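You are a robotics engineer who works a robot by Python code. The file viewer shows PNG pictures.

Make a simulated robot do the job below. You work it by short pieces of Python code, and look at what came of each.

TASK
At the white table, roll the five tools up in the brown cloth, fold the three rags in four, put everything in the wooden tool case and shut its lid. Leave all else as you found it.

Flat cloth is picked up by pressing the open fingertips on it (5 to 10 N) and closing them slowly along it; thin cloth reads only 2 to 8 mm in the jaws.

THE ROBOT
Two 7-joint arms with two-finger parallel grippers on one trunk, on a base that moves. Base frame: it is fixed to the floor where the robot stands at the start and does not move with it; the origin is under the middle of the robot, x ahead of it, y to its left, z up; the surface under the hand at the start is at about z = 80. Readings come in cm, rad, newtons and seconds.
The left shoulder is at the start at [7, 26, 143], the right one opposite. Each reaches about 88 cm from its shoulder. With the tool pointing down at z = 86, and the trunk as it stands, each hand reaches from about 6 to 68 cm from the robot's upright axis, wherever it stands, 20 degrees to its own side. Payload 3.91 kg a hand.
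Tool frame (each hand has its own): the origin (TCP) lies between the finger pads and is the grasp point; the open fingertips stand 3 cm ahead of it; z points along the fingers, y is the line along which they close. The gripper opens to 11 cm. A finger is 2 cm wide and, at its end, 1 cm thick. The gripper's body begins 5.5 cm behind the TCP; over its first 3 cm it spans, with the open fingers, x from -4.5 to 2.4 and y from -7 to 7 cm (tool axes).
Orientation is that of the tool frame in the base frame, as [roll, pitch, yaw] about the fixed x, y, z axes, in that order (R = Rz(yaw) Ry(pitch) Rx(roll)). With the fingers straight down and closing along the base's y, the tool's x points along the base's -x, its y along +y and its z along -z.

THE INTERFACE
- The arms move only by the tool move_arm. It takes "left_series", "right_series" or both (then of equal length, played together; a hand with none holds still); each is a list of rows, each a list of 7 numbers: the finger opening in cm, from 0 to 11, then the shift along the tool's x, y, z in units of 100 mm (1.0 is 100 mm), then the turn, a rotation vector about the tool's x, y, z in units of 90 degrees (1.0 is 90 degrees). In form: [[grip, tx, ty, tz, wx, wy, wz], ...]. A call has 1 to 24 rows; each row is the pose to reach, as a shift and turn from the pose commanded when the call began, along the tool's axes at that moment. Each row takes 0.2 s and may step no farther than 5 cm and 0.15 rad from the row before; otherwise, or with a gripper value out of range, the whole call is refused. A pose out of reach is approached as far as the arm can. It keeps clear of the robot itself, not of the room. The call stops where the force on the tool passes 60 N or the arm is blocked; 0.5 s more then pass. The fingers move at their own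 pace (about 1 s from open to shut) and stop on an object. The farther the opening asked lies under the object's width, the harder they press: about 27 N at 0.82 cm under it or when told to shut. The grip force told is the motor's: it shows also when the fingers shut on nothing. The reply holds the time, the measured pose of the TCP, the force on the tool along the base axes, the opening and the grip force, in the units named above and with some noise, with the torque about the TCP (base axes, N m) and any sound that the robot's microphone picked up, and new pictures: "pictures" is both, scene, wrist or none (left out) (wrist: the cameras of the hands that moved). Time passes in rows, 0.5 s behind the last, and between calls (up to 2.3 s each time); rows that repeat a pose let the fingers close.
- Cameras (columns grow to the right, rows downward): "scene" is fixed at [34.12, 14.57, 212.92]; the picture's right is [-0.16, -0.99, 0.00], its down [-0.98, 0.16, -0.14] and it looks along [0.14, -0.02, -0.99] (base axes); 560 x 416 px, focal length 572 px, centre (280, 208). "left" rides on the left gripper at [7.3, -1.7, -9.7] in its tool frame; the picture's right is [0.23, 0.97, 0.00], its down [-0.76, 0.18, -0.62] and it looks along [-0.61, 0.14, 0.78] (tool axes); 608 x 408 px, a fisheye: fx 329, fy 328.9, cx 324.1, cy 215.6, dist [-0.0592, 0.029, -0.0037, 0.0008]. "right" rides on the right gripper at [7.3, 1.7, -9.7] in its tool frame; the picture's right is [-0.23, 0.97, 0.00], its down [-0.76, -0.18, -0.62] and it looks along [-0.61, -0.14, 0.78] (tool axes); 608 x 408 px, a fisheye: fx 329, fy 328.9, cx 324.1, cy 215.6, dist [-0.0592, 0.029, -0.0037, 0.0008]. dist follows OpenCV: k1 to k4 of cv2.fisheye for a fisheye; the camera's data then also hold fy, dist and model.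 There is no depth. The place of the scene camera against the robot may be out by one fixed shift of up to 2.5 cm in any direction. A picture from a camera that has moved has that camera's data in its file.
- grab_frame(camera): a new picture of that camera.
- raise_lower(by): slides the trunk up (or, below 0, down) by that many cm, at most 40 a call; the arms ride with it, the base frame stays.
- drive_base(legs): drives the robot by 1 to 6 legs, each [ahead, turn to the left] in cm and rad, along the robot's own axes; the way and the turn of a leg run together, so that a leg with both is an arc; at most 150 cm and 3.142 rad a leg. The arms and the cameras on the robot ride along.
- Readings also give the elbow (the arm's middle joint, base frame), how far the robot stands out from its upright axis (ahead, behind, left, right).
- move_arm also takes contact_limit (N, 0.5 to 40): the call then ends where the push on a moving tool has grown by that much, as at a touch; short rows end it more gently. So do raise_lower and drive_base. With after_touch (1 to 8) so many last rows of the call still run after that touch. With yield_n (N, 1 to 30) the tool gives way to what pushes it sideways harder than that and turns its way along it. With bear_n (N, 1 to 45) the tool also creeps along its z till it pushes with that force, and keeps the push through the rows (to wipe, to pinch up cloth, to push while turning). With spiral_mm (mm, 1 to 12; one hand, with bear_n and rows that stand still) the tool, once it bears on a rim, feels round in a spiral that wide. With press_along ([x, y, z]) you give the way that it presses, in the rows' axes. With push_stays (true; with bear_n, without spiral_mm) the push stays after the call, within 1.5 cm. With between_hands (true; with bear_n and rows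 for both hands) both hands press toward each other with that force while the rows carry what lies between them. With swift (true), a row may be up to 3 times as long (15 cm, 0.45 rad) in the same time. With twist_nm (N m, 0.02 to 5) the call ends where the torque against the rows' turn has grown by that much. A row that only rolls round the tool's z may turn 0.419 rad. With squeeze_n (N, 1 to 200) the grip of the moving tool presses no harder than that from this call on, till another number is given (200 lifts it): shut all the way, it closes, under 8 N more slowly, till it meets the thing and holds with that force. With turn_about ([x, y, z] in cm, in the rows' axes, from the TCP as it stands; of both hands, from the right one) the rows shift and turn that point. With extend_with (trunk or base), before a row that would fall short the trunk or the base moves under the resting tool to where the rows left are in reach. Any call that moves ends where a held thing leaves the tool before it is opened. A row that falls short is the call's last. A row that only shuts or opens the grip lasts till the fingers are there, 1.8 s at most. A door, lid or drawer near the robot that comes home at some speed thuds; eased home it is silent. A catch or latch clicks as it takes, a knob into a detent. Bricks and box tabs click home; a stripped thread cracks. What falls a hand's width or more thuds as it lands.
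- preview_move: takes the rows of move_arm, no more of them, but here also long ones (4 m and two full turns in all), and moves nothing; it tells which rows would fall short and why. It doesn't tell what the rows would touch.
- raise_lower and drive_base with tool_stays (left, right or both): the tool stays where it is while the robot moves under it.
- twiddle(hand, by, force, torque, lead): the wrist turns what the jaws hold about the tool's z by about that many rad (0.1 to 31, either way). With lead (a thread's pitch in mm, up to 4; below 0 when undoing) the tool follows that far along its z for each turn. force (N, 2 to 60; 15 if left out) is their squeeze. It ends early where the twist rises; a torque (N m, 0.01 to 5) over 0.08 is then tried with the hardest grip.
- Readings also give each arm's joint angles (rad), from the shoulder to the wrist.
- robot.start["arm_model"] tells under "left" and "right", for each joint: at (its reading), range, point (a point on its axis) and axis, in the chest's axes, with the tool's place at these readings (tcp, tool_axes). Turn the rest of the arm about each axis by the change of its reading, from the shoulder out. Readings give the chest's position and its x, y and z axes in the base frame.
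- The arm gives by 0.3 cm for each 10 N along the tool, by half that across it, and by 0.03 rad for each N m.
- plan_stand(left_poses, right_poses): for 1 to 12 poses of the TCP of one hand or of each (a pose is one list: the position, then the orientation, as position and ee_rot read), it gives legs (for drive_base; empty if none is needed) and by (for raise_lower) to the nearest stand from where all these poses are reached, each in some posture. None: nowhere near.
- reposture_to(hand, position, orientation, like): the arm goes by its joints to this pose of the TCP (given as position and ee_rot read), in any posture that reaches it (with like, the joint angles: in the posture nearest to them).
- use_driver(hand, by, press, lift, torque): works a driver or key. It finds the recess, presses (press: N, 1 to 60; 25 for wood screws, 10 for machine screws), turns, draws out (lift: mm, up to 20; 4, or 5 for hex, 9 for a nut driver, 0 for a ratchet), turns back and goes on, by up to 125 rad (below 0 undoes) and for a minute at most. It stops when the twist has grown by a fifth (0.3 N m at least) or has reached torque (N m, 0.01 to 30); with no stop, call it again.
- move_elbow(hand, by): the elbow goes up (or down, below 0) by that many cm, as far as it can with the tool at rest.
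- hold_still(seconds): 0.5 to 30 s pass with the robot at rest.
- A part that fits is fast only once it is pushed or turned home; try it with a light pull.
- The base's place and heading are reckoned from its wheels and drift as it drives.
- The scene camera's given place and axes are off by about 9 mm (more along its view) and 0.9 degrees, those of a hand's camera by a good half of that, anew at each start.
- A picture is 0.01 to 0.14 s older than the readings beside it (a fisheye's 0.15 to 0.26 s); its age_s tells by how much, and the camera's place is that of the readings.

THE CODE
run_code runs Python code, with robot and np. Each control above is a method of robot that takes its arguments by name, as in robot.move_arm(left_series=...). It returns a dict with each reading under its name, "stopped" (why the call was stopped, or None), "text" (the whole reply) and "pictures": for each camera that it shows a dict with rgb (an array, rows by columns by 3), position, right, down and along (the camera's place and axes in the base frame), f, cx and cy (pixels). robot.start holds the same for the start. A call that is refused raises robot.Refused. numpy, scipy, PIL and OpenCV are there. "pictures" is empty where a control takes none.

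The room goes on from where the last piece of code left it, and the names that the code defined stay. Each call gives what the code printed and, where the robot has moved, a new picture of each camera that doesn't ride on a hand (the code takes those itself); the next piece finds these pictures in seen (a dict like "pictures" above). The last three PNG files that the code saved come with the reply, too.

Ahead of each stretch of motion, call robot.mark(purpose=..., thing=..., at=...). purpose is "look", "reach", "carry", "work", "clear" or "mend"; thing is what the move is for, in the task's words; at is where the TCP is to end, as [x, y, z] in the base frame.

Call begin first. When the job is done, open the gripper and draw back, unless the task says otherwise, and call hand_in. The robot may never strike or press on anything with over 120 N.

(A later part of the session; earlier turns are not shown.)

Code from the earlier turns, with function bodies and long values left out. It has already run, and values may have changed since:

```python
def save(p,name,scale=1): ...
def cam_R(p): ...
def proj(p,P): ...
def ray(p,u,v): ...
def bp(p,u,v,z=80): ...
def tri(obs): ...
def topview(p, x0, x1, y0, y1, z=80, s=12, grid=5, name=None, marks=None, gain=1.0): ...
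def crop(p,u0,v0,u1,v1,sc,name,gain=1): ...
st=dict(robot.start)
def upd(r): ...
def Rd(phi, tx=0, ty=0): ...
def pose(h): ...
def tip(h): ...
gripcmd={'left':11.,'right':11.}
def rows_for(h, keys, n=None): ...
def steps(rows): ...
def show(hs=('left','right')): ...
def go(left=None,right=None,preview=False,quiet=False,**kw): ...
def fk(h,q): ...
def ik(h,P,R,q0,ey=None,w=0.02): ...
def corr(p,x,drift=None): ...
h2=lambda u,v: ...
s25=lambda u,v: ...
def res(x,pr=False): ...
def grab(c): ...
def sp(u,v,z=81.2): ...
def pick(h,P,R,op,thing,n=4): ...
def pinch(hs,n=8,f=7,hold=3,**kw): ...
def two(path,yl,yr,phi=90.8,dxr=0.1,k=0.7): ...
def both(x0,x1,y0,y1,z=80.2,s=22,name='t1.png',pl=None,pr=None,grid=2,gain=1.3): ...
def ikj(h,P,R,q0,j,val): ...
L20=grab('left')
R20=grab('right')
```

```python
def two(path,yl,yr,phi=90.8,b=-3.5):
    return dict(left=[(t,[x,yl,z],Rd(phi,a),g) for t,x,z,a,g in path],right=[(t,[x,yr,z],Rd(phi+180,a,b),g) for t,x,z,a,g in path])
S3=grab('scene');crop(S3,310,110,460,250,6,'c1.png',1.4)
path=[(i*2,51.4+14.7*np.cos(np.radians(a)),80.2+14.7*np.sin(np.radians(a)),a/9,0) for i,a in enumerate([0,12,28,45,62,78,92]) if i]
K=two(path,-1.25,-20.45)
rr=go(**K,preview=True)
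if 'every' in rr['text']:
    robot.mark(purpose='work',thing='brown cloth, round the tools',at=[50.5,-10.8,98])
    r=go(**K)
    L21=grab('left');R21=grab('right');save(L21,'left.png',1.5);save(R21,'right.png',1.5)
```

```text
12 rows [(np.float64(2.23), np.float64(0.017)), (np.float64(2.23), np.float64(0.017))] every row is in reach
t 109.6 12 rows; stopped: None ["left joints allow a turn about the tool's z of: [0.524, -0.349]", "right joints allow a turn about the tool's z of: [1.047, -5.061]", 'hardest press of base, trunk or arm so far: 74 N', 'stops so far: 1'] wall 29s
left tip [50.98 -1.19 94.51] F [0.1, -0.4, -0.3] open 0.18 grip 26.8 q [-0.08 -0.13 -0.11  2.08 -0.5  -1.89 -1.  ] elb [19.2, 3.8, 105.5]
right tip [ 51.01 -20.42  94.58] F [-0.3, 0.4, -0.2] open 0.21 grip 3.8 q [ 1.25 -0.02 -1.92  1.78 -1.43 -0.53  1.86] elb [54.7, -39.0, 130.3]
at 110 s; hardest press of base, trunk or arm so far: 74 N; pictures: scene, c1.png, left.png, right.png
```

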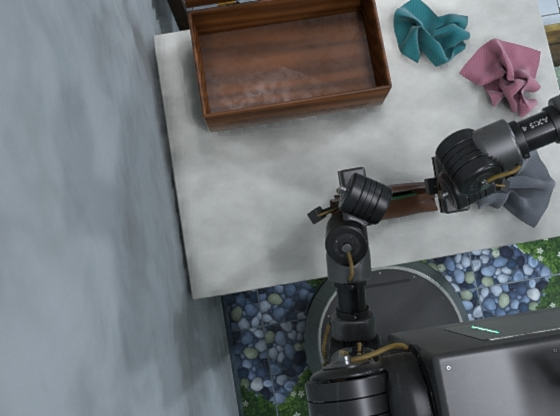

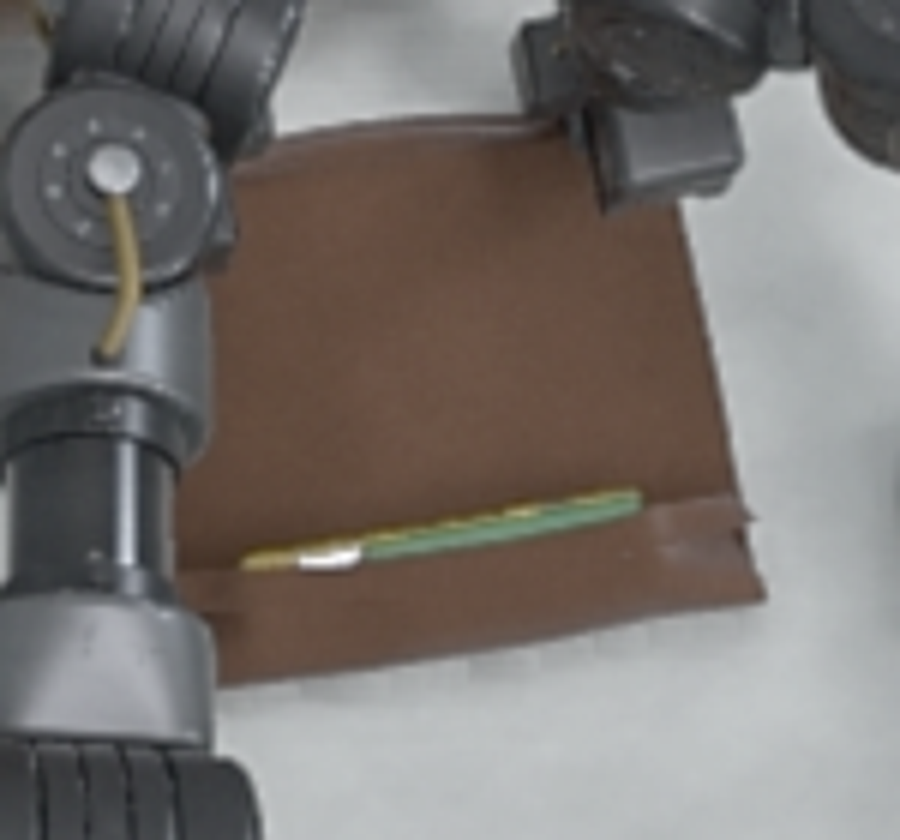

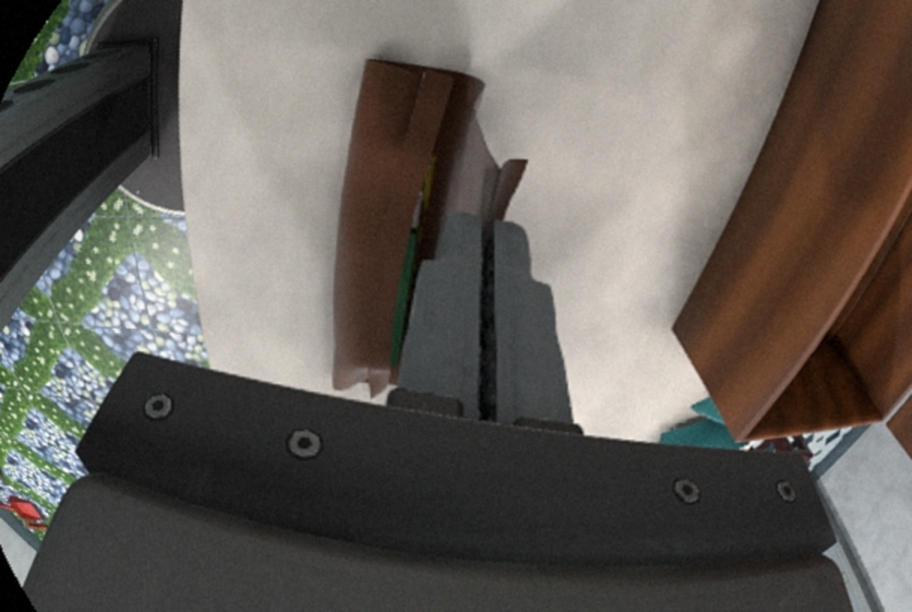

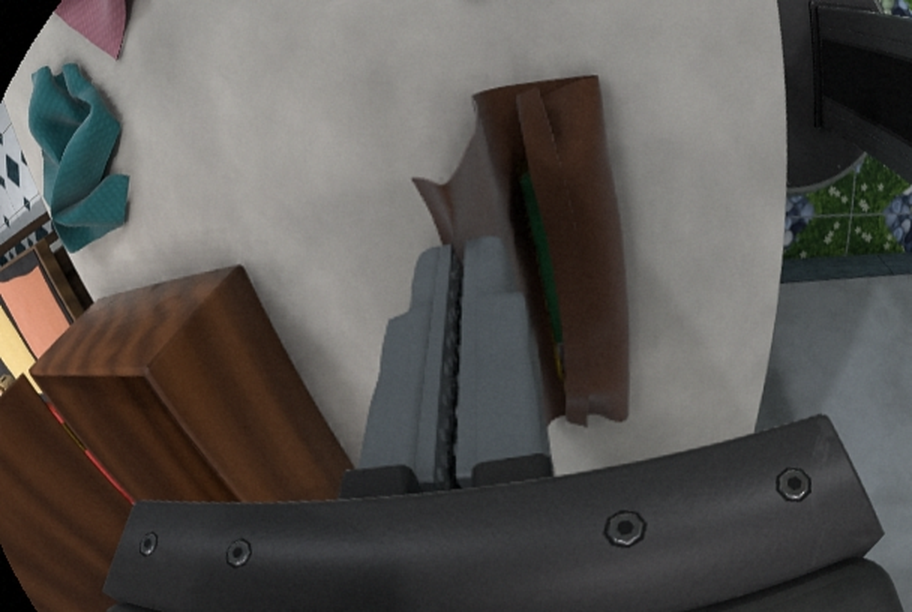

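```python
path=[(2*i,50.8+12.2*np.cos(np.radians(a)),82.8+12.2*np.sin(np.radians(a)),10-i*1.2,0) for i,a in enumerate([90,105,122,140,158,175]) if i]+[(13,39.2,80.9,3,0)]
K=two(path,-1.25,-20.45)
rr=go(**K,preview=True)
if 'every' in rr['text']:
    robot.mark(purpose='work',thing='brown cloth, round the tools',at=[39,-10.8,84])
    r=go(**K)
    L22=grab('left');R22=grab('right');save(L22,'left.png',1.5);save(R22,'right.png',1.5);both(32,58,-28,6,pl=L22,pr=R22)
```

```text
13 rows [(np.float64(1.93), np.float64(0.011)), (np.float64(1.93), np.float64(0.011))] every row is in reach
t 113.2 13 rows; stopped: None ["left joints allow a turn about the tool's z of: [3.142, -5.236]", "right joints allow a turn about the tool's z of: [1.396, -4.887]", 'hardest press of base, trunk or arm so far: 74 N', 'stops so far: 1'] wall 21s
left tip [39.19 -1.13 80.84] F [-0.2, -0.1, 0.1] open 0.18 grip 26.9 q [-0.26  0.17 -0.38  1.87 -0.58 -1.51 -0.57] elb [12.2, 14.3, 106.1]
right tip [ 39.17 -20.43  80.91] F [-0.3, 0.4, 0.1] open 0.21 grip 4.2 q [ 0.98 -0.09 -2.19  1.6  -1.11 -0.64  1.75] elb [49.3, -37.0, 120.8]
at 113 s; hardest press of base, trunk or arm so far: 74 N; pictures: scene, left.png, right.png, t1.png
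```

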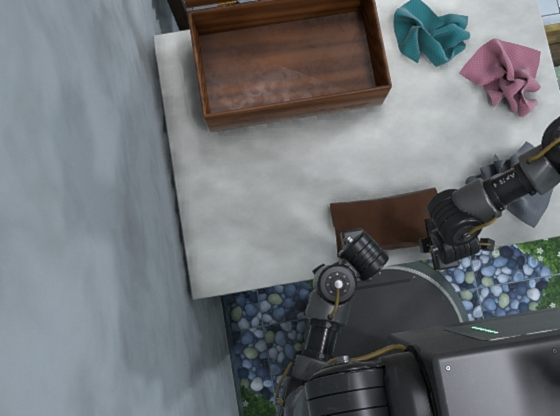

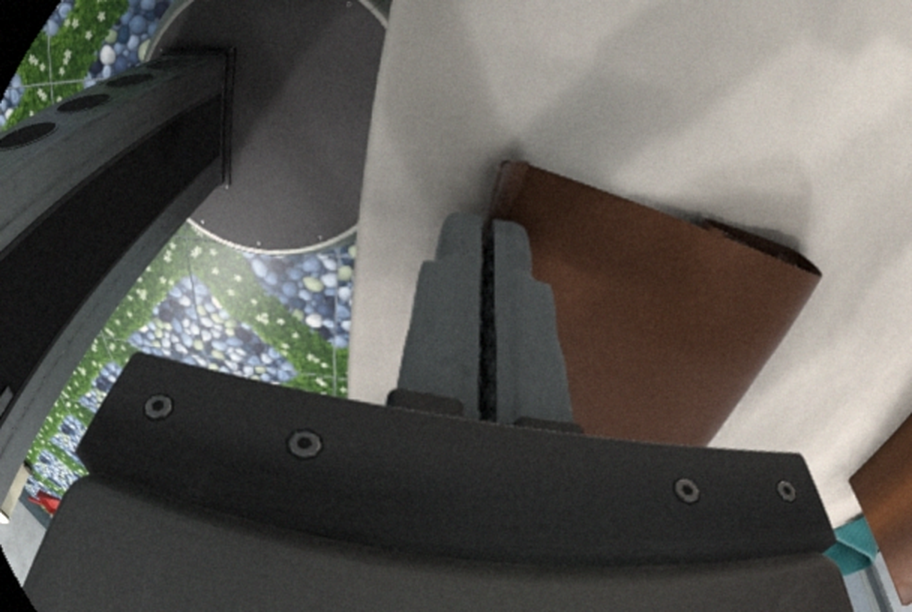

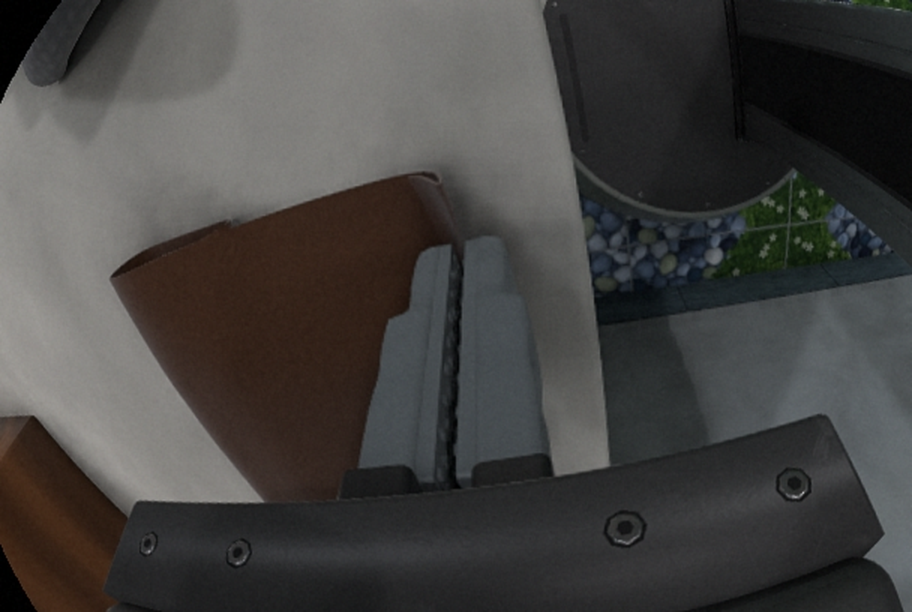

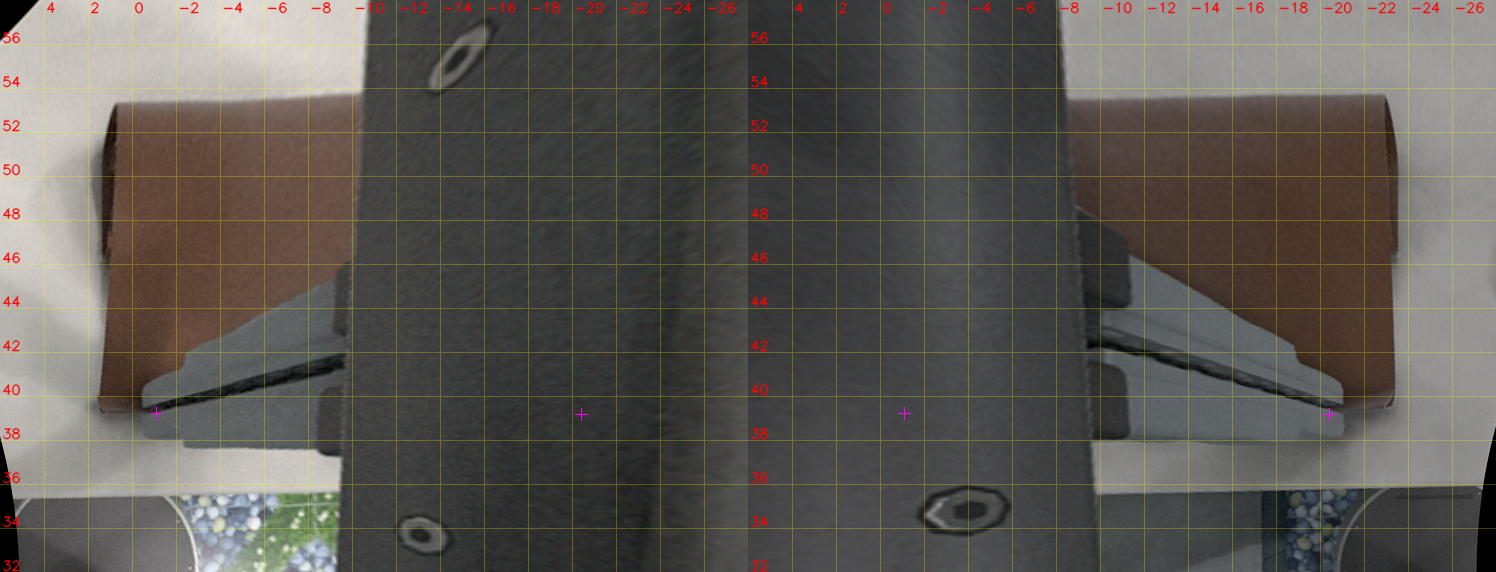

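```python
robot.mark(purpose='clear',thing='brown cloth',at=[38,-10.8,84])
r=go(**two([(2,38.6,80.7,3,0),(4,38.2,80.7,3,1.6),(5,38.0,80.8,3,2.2)],-1.25,-20.45),quiet=True)
robot.mark(purpose='reach',thing='tool roll',at=[48.2,-11,88])
K=dict(left=[(3,[37.8,-1.3,84],None,2.2),(8,[43,-6,87],Rd(90.8),7),(12,[48.2,-11,85],None,9)],right=[(3,[37.8,-21,84],None,2.2),(8,[41,-30,89],Rd(270),2.5),(12,[44,-34,91],None,2.5)])
rr=go(**K,preview=True)
if 'every' in rr['text']:
    r=go(**K)
L23=grab('left');R23=grab('right');save(L23,'left.png',1.5);save(R23,'right.png',1.5);both(32,58,-28,6,pl=L23,pr=R23,z=81)
```

```text
t 114.5 5 rows; stopped: None ["left joints allow a turn about the tool's z of: [3.142, -5.236]", "right joints allow a turn about the tool's z of: [1.396, -4.887]", 'hardest press of base, trunk or arm so far: 74 N', 'stops so far: 1'] wall 10s
12 rows [(np.float64(2.24), np.float64(0.015)), (np.float64(2.7), np.float64(0.024))] every row is in reach
t 117.3 12 rows; stopped: None ["left joints allow a turn about the tool's z of: [0.698, -4.887]", "right joints allow a turn about the tool's z of: [1.396, -4.712]", 'hardest press of base, trunk or arm so far: 74 N', 'stops so far: 1'] wall 8s
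left tip [ 48.29 -11.06  85.  ] F [-0.3, -0.1, -0.2] open 8.98 grip 0.2 q [ 0.01 -0.1  -0.39  1.67 -0.55 -1.74 -0.62] elb [22.1, 4.1, 105.5]
right tip [ 43.92 -33.97  91.06] F [0.1, 0.6, -0.1] open 2.51 grip 0.1 q [ 1.24  0.37 -2.11  2.08 -1.12 -0.59  1.67] elb [52.9, -54.0, 129.7]
at 117 s; hardest press of base, trunk or arm so far: 74 N; pictures: scene, left.png, right.png, t1.png
```

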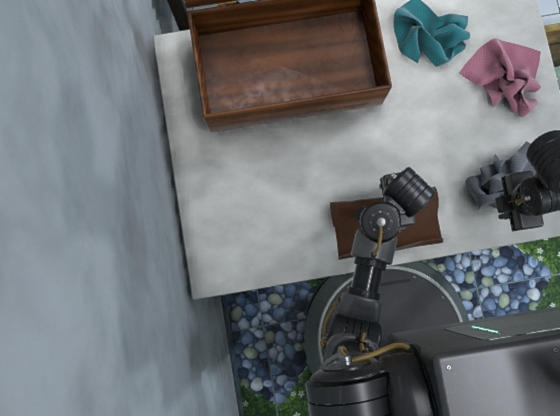

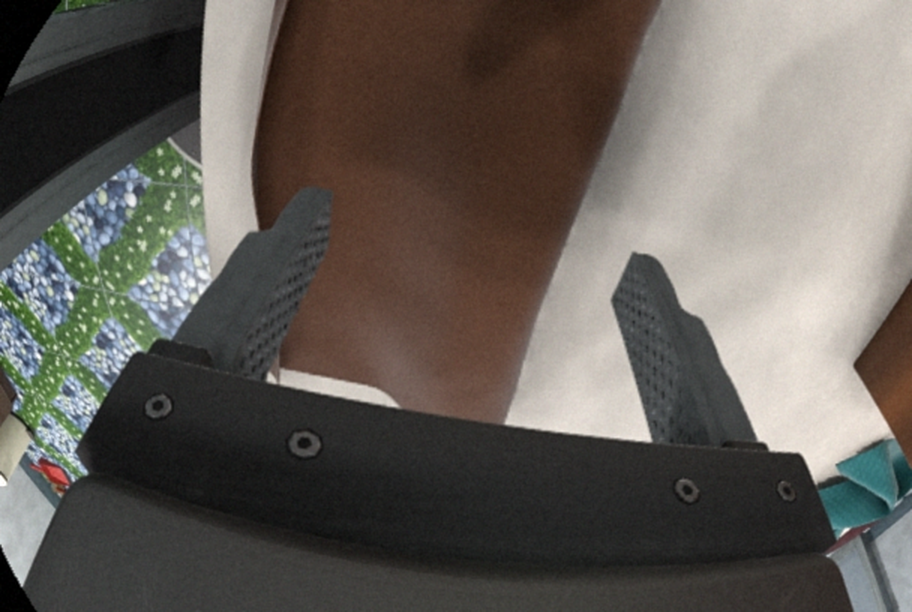

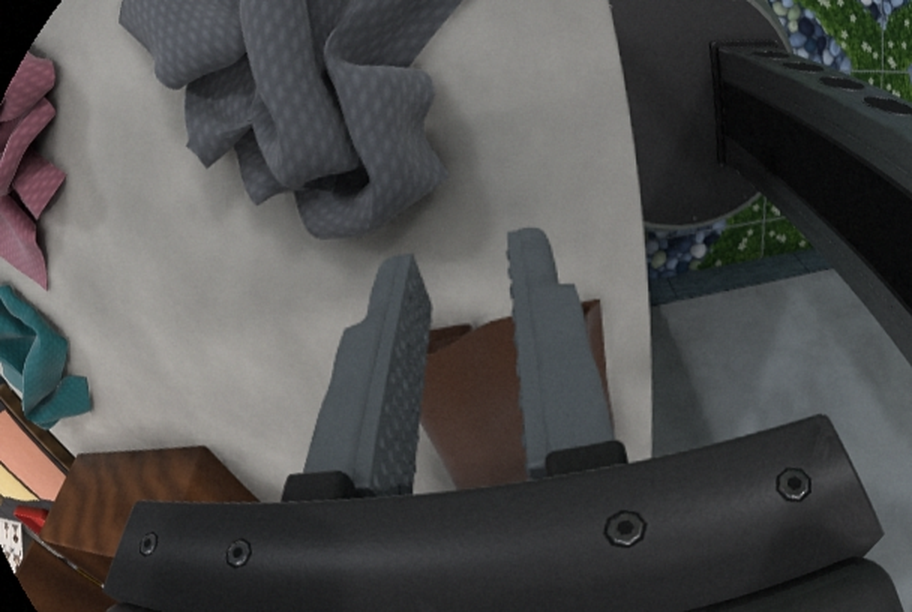

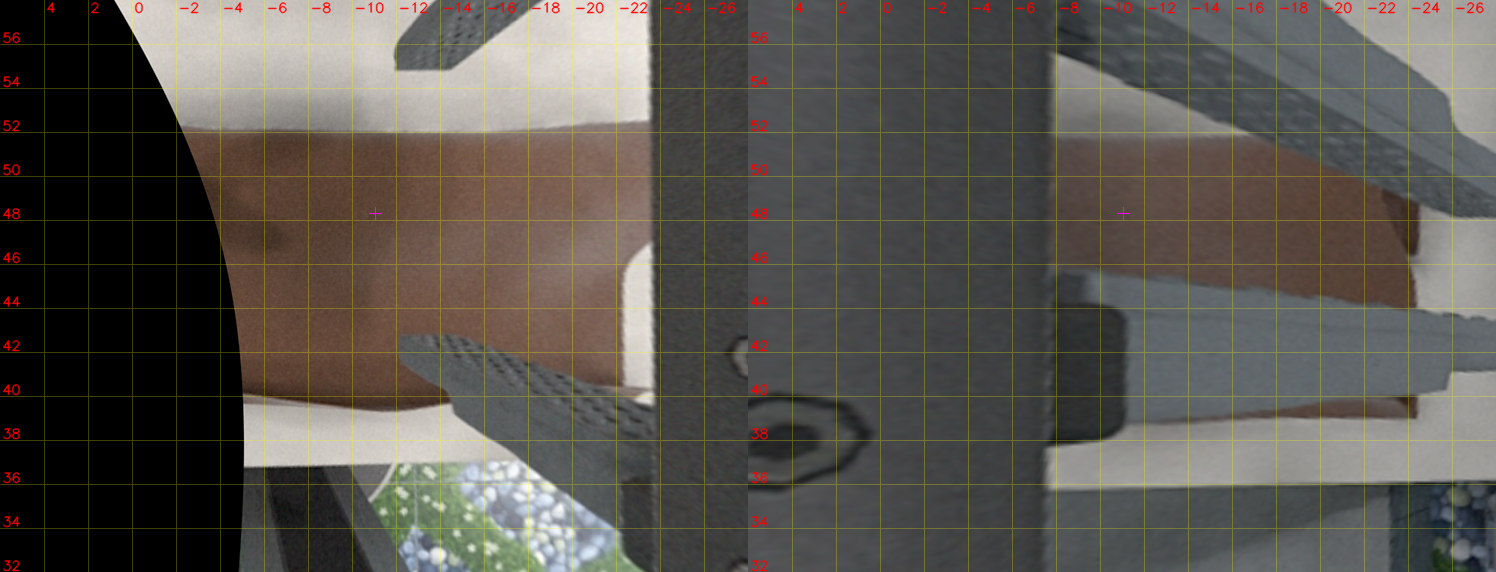

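```python
robot.mark(purpose='reach',thing='tool roll',at=[49,-11.7,83.5])
r=go(left=[(2,[48.9,-11.7,83.6],Rd(90.8),8.6),(6,[48.9,-11.7,80.55],None,8.6),(11,[49.1,-11.7,80.5],None,4.5),(12,None,None,0),(13,None,None,0)],squeeze_n=10)
L24=grab('left');R24=grab('right');save(L24,'left.png',1.5);save(R24,'right.png',1.5)
```

```text
t 123.4 13 rows; stopped: None ["left joints allow a turn about the tool's z of: [4.712, -3.316]", 'hardest press of base, trunk or arm so far: 74 N', 'stops so far: 1'] wall 37s
left tip [ 49.07 -11.64  80.62] F [-0.8, 0.4, 3.0] open 3.79 grip 8.1 q [ 0.08 -0.04 -0.49  1.49 -0.52 -1.57 -0.55] elb [24.5, 5.9, 105.6]
at 123 s; hardest press of base, trunk or arm so far: 74 N; pictures: scene, left.png, right.png
```

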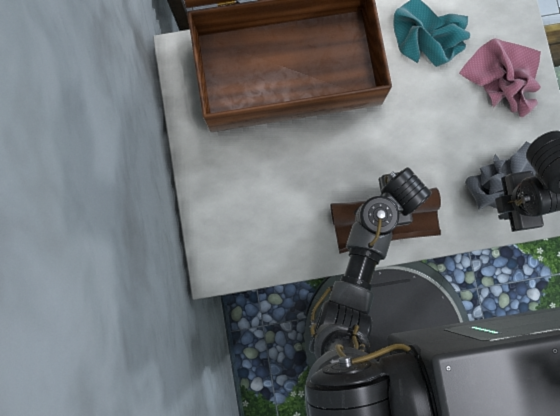

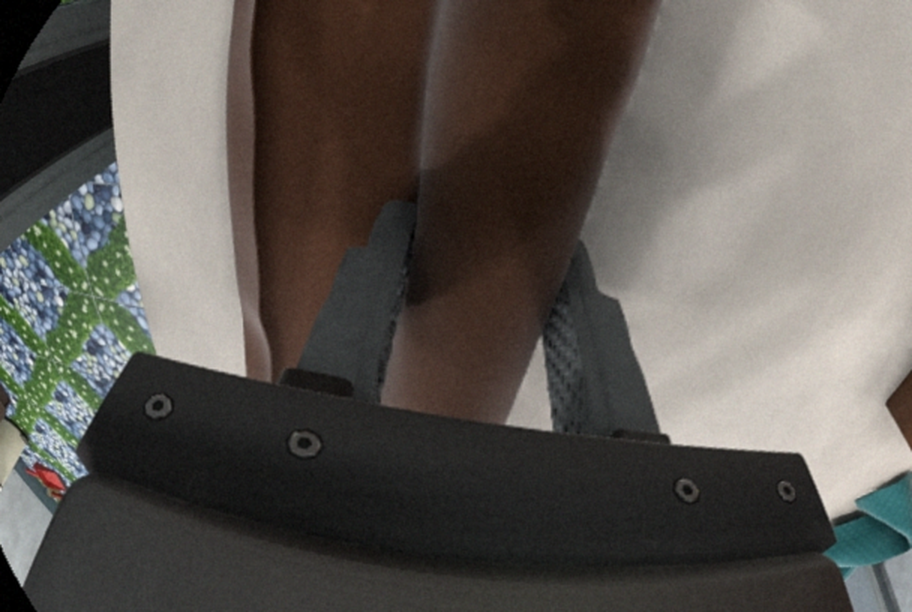

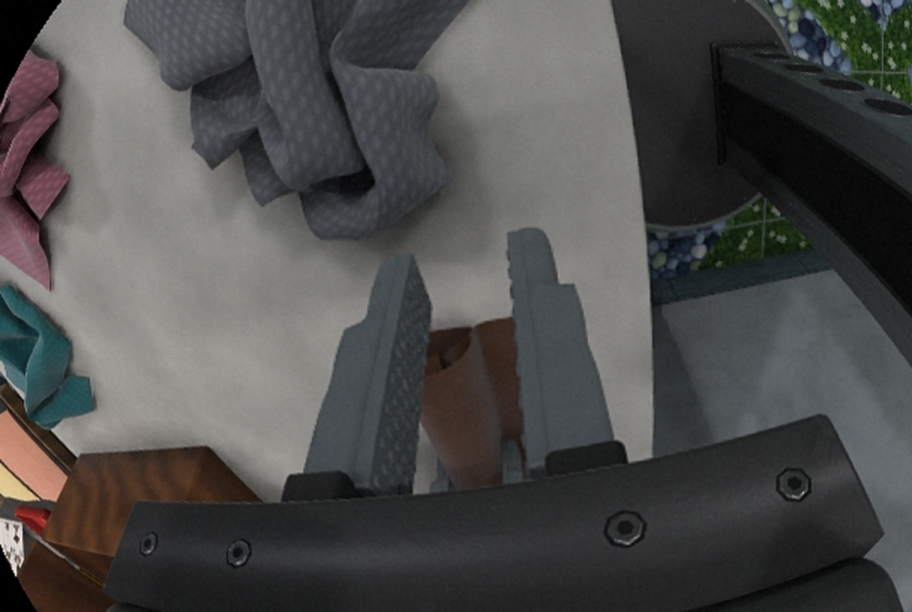

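```python
robot.mark(purpose='work',thing='tool roll, last turn',at=[66,19,93])
K=[(4,[49.5,-11.5,84],None,0),(8,[52,-8,89],Rd(90.8,5),0)]
r=go(left=K)
L25=grab('left');R25=grab('right');save(L25,'left.png',1.5);save(R25,'right.png',1.5)
```

```text
t 125.5 8 rows; stopped: stopped in row 8 (left hand): the held thing left the tool; the commanded pose is now the measured one ["left joints allow a turn about the tool's z of: [0.698, -0.349]", 'hardest press of base, trunk or arm so far: 74 N', 'stops so far: 1', 'stopped in row 8 (left hand): the held thing left the tool; the commanded pose is now the measured one'] wall 15s
left tip [51.63 -8.41 88.42] F [-0.4, 0.1, -0.5] open 1.12 grip 0.0 q [ 0.03 -0.1  -0.32  1.77 -0.57 -1.78 -0.68] elb [23.0, 4.3, 105.6]
at 126 s; hardest press of base, trunk or arm so far: 74 N; pictures: scene, left.png, right.png
```

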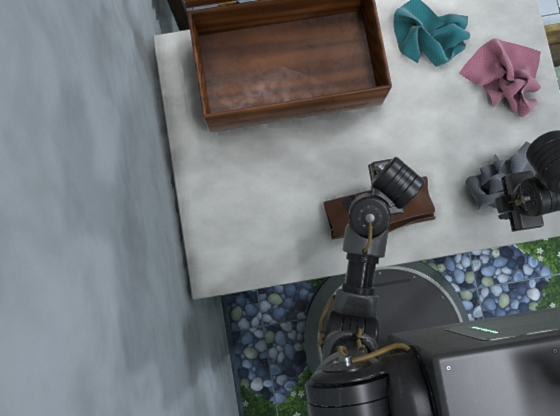

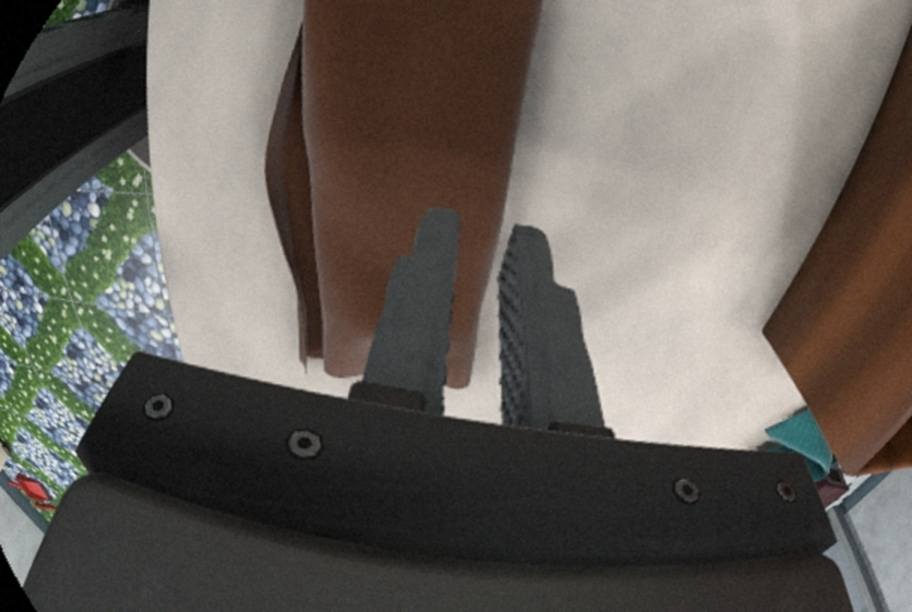

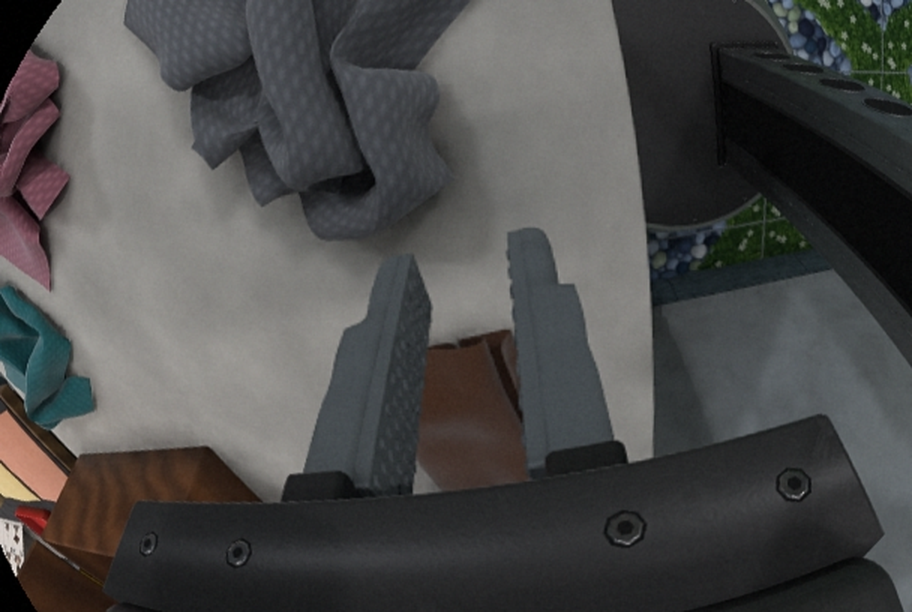

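```python
S4=grab('scene');crop(S4,310,150,450,260,8,'c1.png',1.5)
crop(R25,260,200,380,340,7,'c2.png',1.8)
both(38,62,-28,8,pl=L25,pr=R25,z=81,gain=1.6)
print(r['text'])
```

```text
time: 125.5
left_position: [51.39, -8.42, 91.41]
left_ee_rot: [3.061, -0.002, 1.59]
left_force: [-0.4, 0.1, -0.5]
left_wrist_torque: [0.0, -0.05, 0.0]
left_opening: 1.12
left_grasp_force: 0.0
left_joint angles: [0.028, -0.099, -0.316, 1.766, -0.572, -1.782, -0.681]
left_elbow: [23.0, 4.3, 105.6]
right_position: [43.87, -33.95, 94.06]
right_ee_rot: [-3.136, -0.002, -1.576]
right_force: [0.2, 0.4, 0.0]
right_wrist_torque: [-0.07, 0.02, 0.0]
right_opening: 2.51
right_grasp_force: 0.1
right_joint angles: [1.237, 0.368, -2.108, 2.079, -1.124, -0.588, 1.67]
right_elbow: [52.9, -54.0, 129.7]
left joints allow a turn about the tool's z of: [0.698, -0.349]
trunk travel left (down, up): [-94.0, 0.0]
robot x, y, heading: [12.49, -16.75, -0.001]
stands out: [49.0, 28.0, 32.0, 44.0]
chest position: [12.07, -17.01, 143.03]
chest axes: [[1.0, 0.0034, 0.0], [-0.0034, 1.0, 0.0002], [0.0, -0.0002, 1.0]]
hardest press of base, trunk or arm so far: 74 N
stops so far: 1
stopped in row 8 (left hand): the held thing left the tool; the commanded pose is now the measured one
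at 126 s; hardest press of base, trunk or arm so far: 74 N; pictures: c1.png, c2.png, t1.png
```

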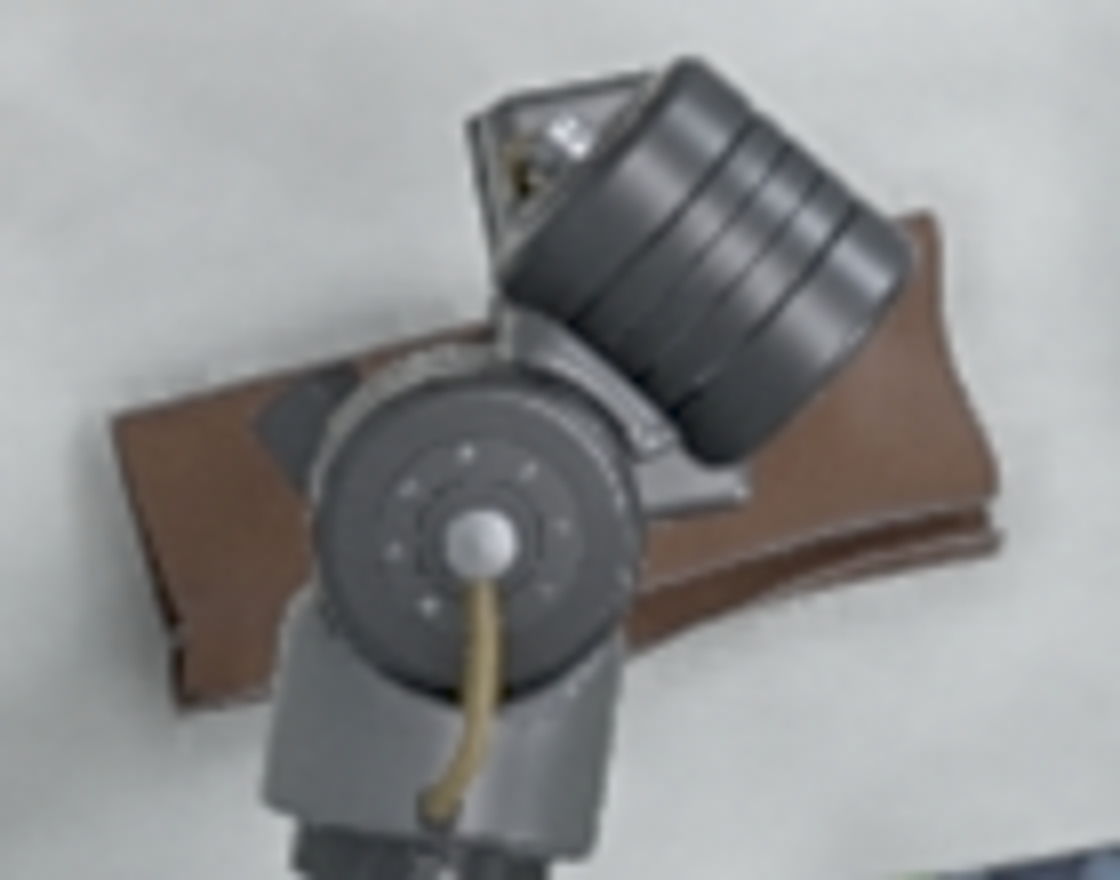

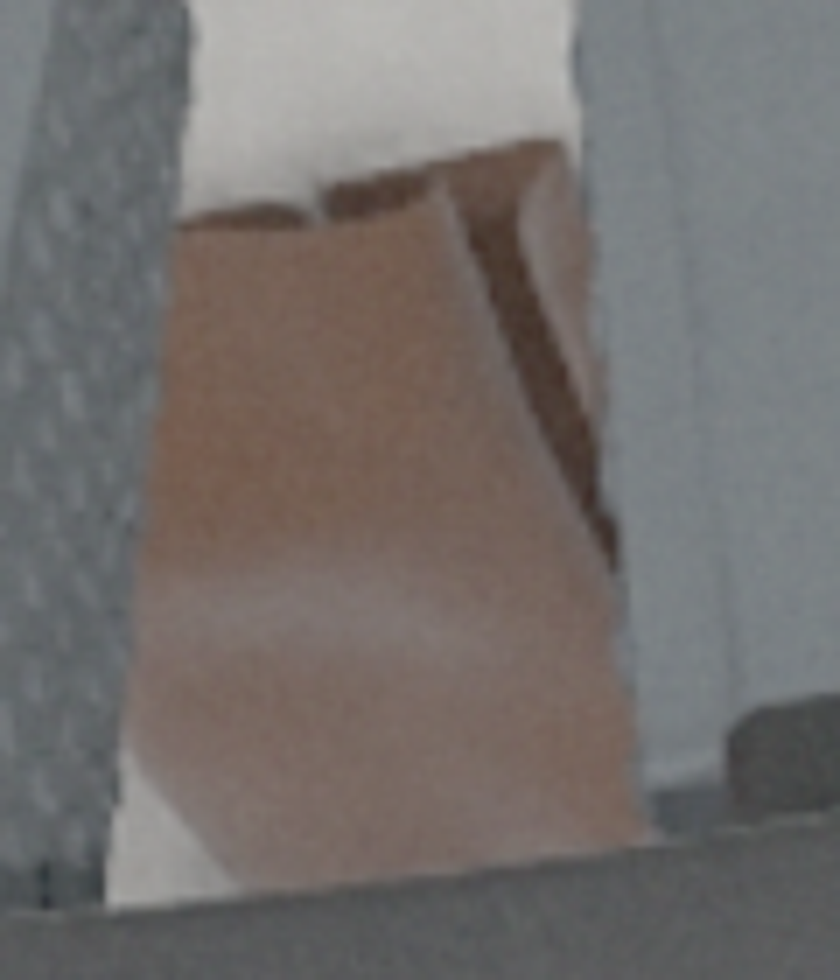

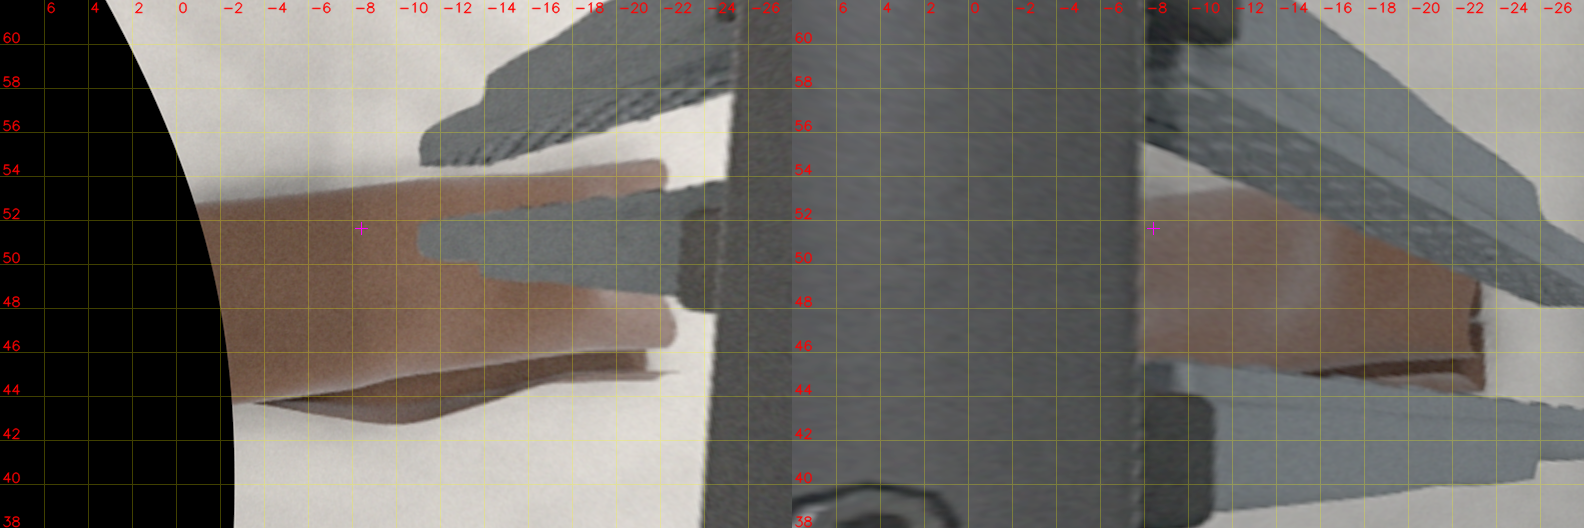

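```python
gripcmd['left']=1.1
robot.mark(purpose='mend',thing='brown cloth, tail',at=[43.2,-9.5,86.5])
K=[(7,[43.2,-9.5,83.3],Rd(95),2.6)]
rr=go(left=K,preview=True)
r=go(left=K,squeeze_n=200)
L26=grab('left');save(L26,'left.png',2);topview(L26,36,58,-26,6,z=80.5,s=34,grid=2,name='t1.png',gain=1.6,marks=[tip('left')])
print(tri([(L25,266/1.5,162/1.5),(L26,300,200)]))
```

```text
7 rows [(np.float64(1.73), np.float64(0.019))] every row is in reach
t 128.6 7 rows; stopped: None ["left joints allow a turn about the tool's z of: [1.745, -4.712]", 'hardest press of base, trunk or arm so far: 74 N', 'stops so far: 1'] wall 2s
left tip [43.29 -9.55 83.34] F [-0.3, -0.2, -0.1] open 2.7 grip 0.0 q [-0.1  -0.01 -0.46  1.76 -0.54 -1.69 -0.5 ] elb [18.0, 7.2, 105.1]
(array([43.25666016, -9.40185412, 84.84074378]), [np.float64(1.16), np.float64(1.16)])
at 129 s; hardest press of base, trunk or arm so far: 74 N; pictures: scene, left.png, t1.png
```

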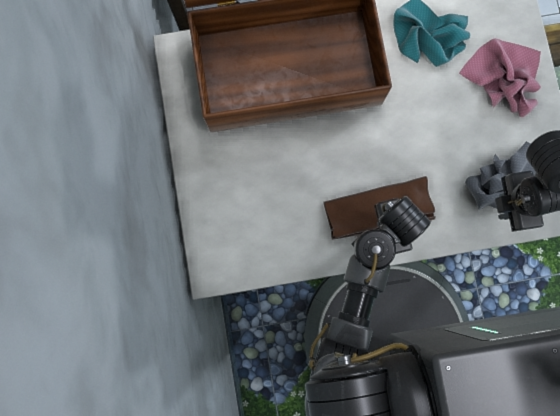

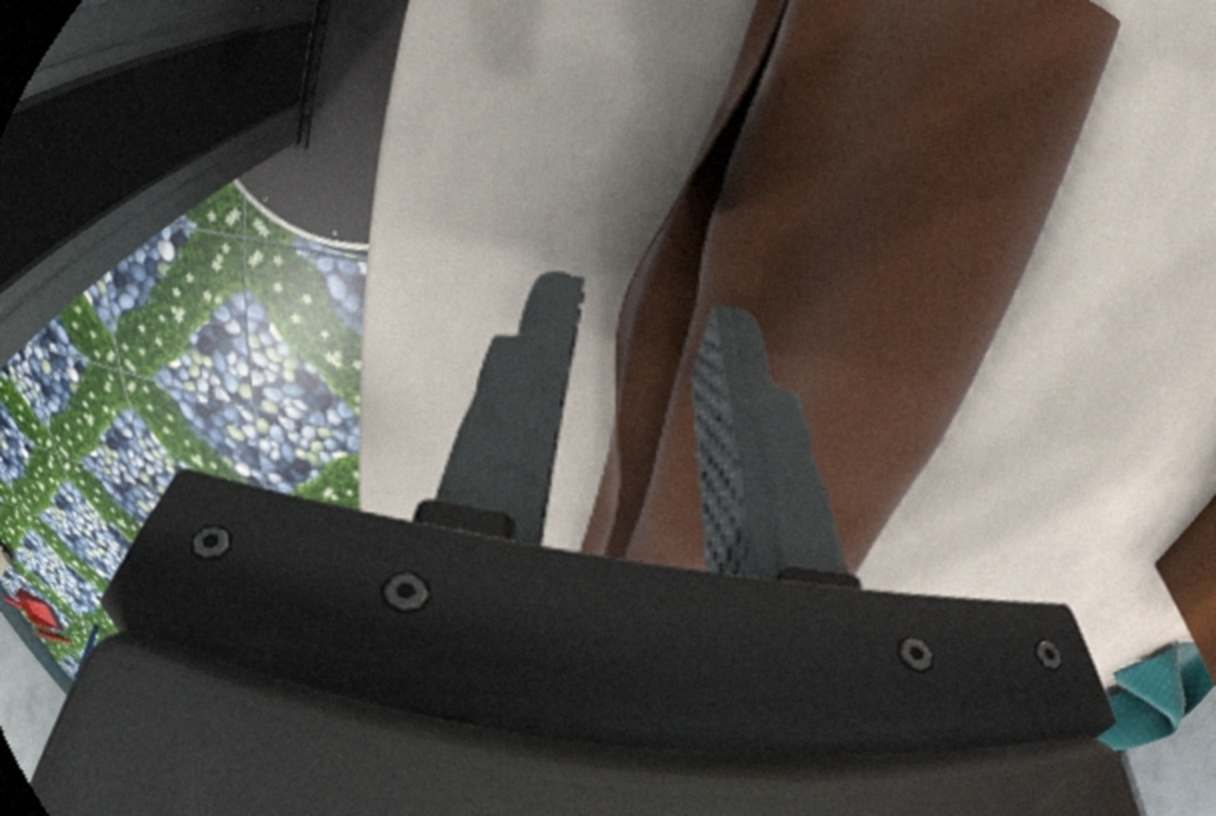

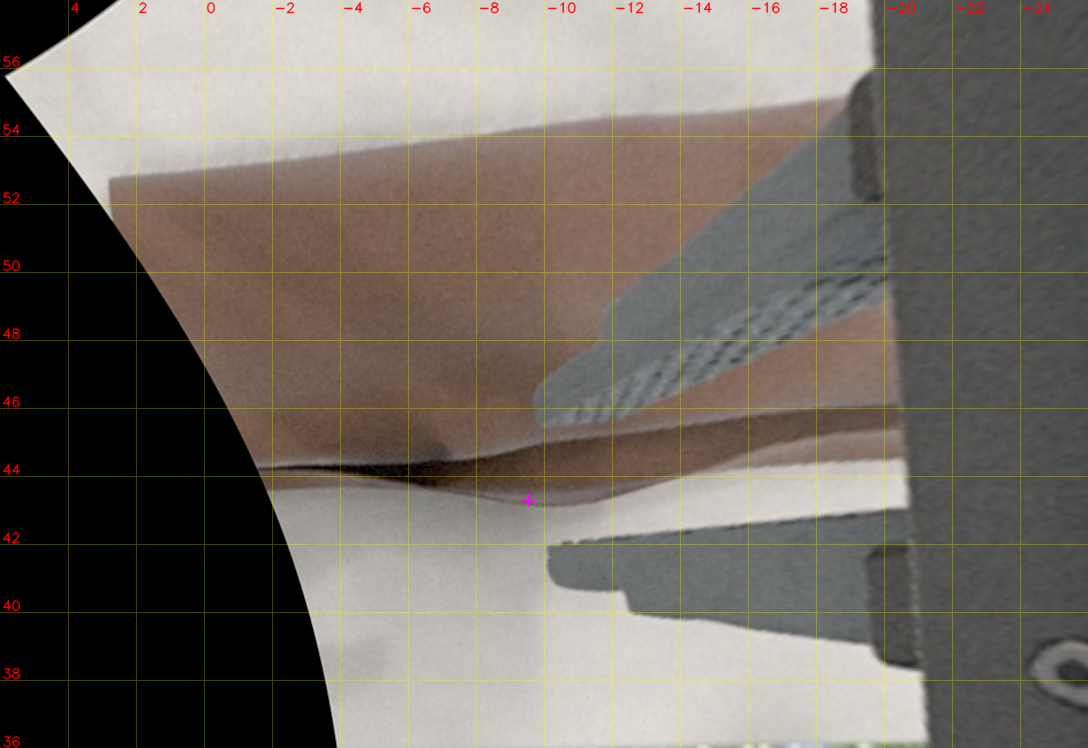

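```python
r=go(left=[(2,[42.85,-10.2,82.2],Rd(93),1.8),(5,[42.85,-10.2,80.35],None,1.8),(7,[43.0,-10.2,80.3],None,0.6),(8,None,None,0),(9,None,None,0)])
L27=grab('left');save(L27,'c1.png',1.5)
if st['left_opening']>0.05:
    r=go(left=[(3,[41.3,-10.3,82],None,0),(8,[42,-10.3,88],Rd(93,5),0)])
    L28=grab('left');save(L28,'left.png',2);R28=grab('right');save(R28,'right.png',1.5)
```

```text
t 131.6 9 rows; stopped: None ["left joints allow a turn about the tool's z of: [3.316, -5.061]", 'hardest press of base, trunk or arm so far: 74 N', 'stops so far: 1'] wall 12s
left tip [ 43.01 -10.18  80.38] F [-0.2, -0.2, -0.3] open 0.18 grip 25.9 q [-0.06  0.02 -0.53  1.65 -0.53 -1.59 -0.46] elb [19.3, 8.3, 105.1]
t 133.6 8 rows; stopped: None ["left joints allow a turn about the tool's z of: [1.745, 0.0]", 'hardest press of base, trunk or arm so far: 74 N', 'stops so far: 1'] wall 14s
left tip [ 41.96 -10.23  87.97] F [-0.2, -0.4, -0.3] open 0.18 grip 26.8 q [-0.15  0.01 -0.52  1.96 -0.55 -1.77 -0.48] elb [16.1, 7.8, 105.2]
at 134 s; hardest press of base, trunk or arm so far: 74 N; pictures: scene, c1.png, left.png, right.png
```

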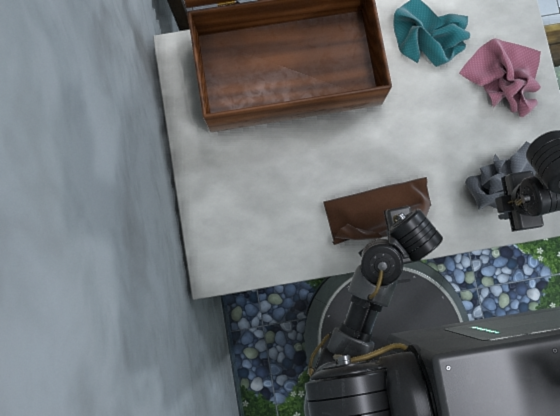

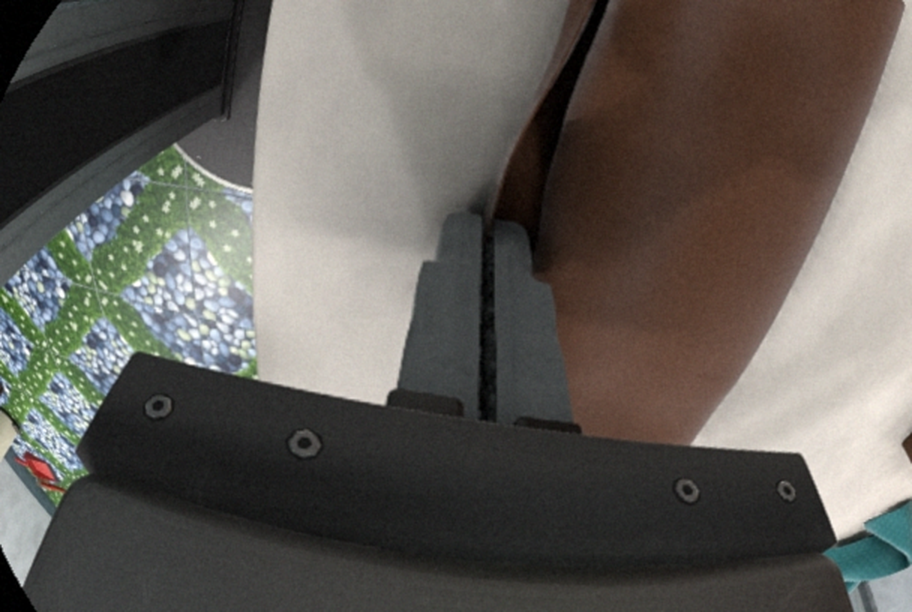

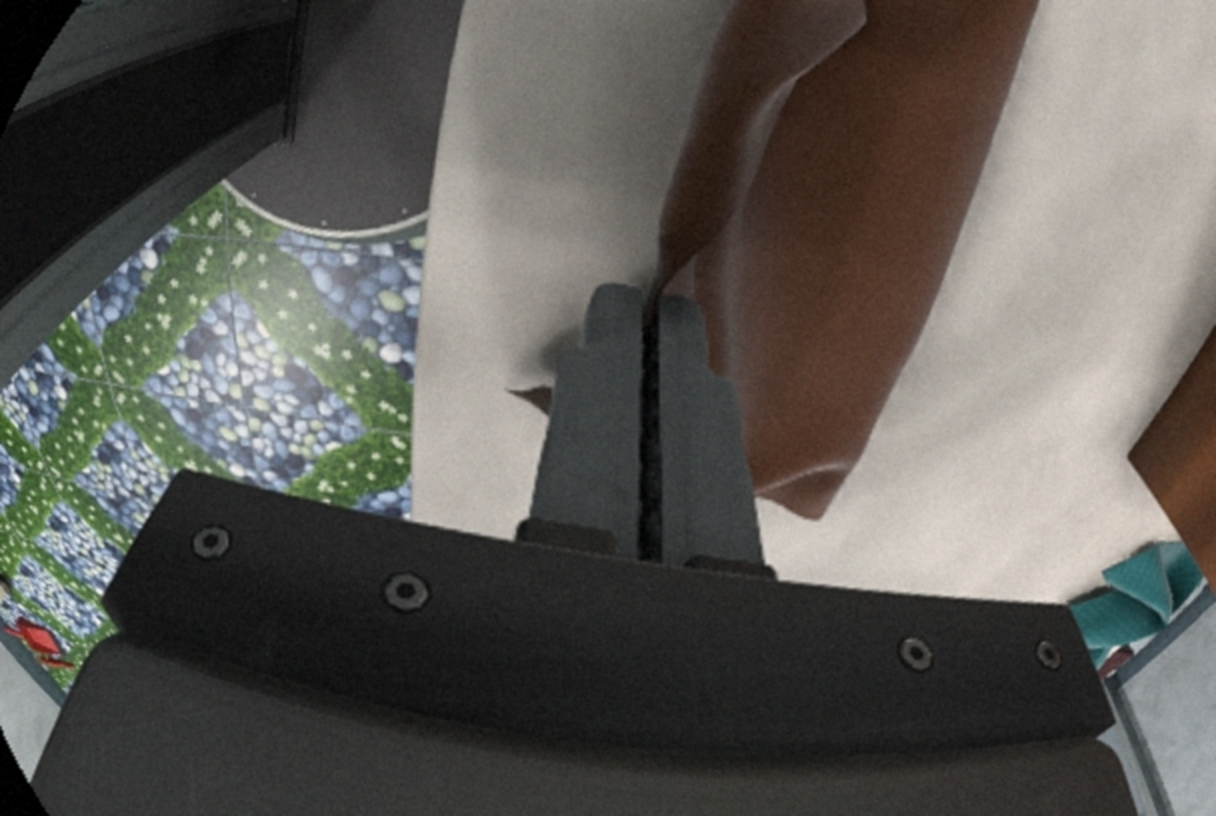

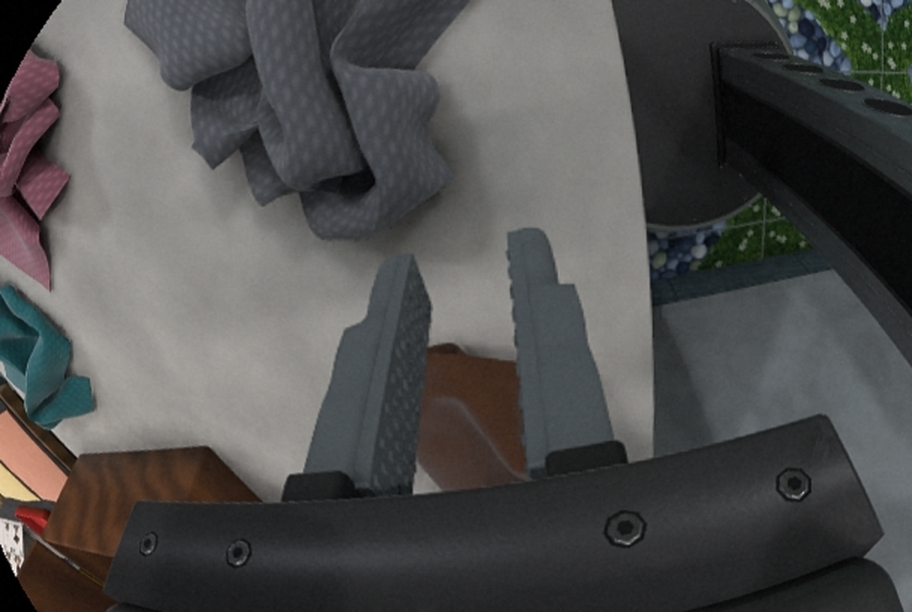

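```python
robot.mark(purpose='mend',thing='brown cloth, tail',at=[52,-10.3,98])
K=[(4,[45.5,-10.3,92.5],Rd(94,10),0),(9,[53.5,-10.2,95.5],Rd(95,14),0)]
rr=go(left=K,preview=True)
if 'every' in rr['text']:
    r=go(left=K)
    L29=grab('left');save(L29,'left.png',2);R29=grab('right');save(R29,'right.png',1.5)
```

```text
9 rows [(np.float64(2.0), np.float64(0.025))] every row is in reach
t 137.0 9 rows; stopped: None ["left joints allow a turn about the tool's z of: [2.443, 0.0]", 'hardest press of base, trunk or arm so far: 74 N', 'stops so far: 1'] wall 20s
left tip [ 53.47 -10.24  95.51] F [0.1, -0.2, -0.2] open 0.18 grip 26.1 q [ 0.14  0.06 -0.68  1.96 -0.09 -1.85 -0.72] elb [26.7, 9.29, 105.9]
at 138 s; hardest press of base, trunk or arm so far: 74 N; pictures: scene, left.png, right.png
```

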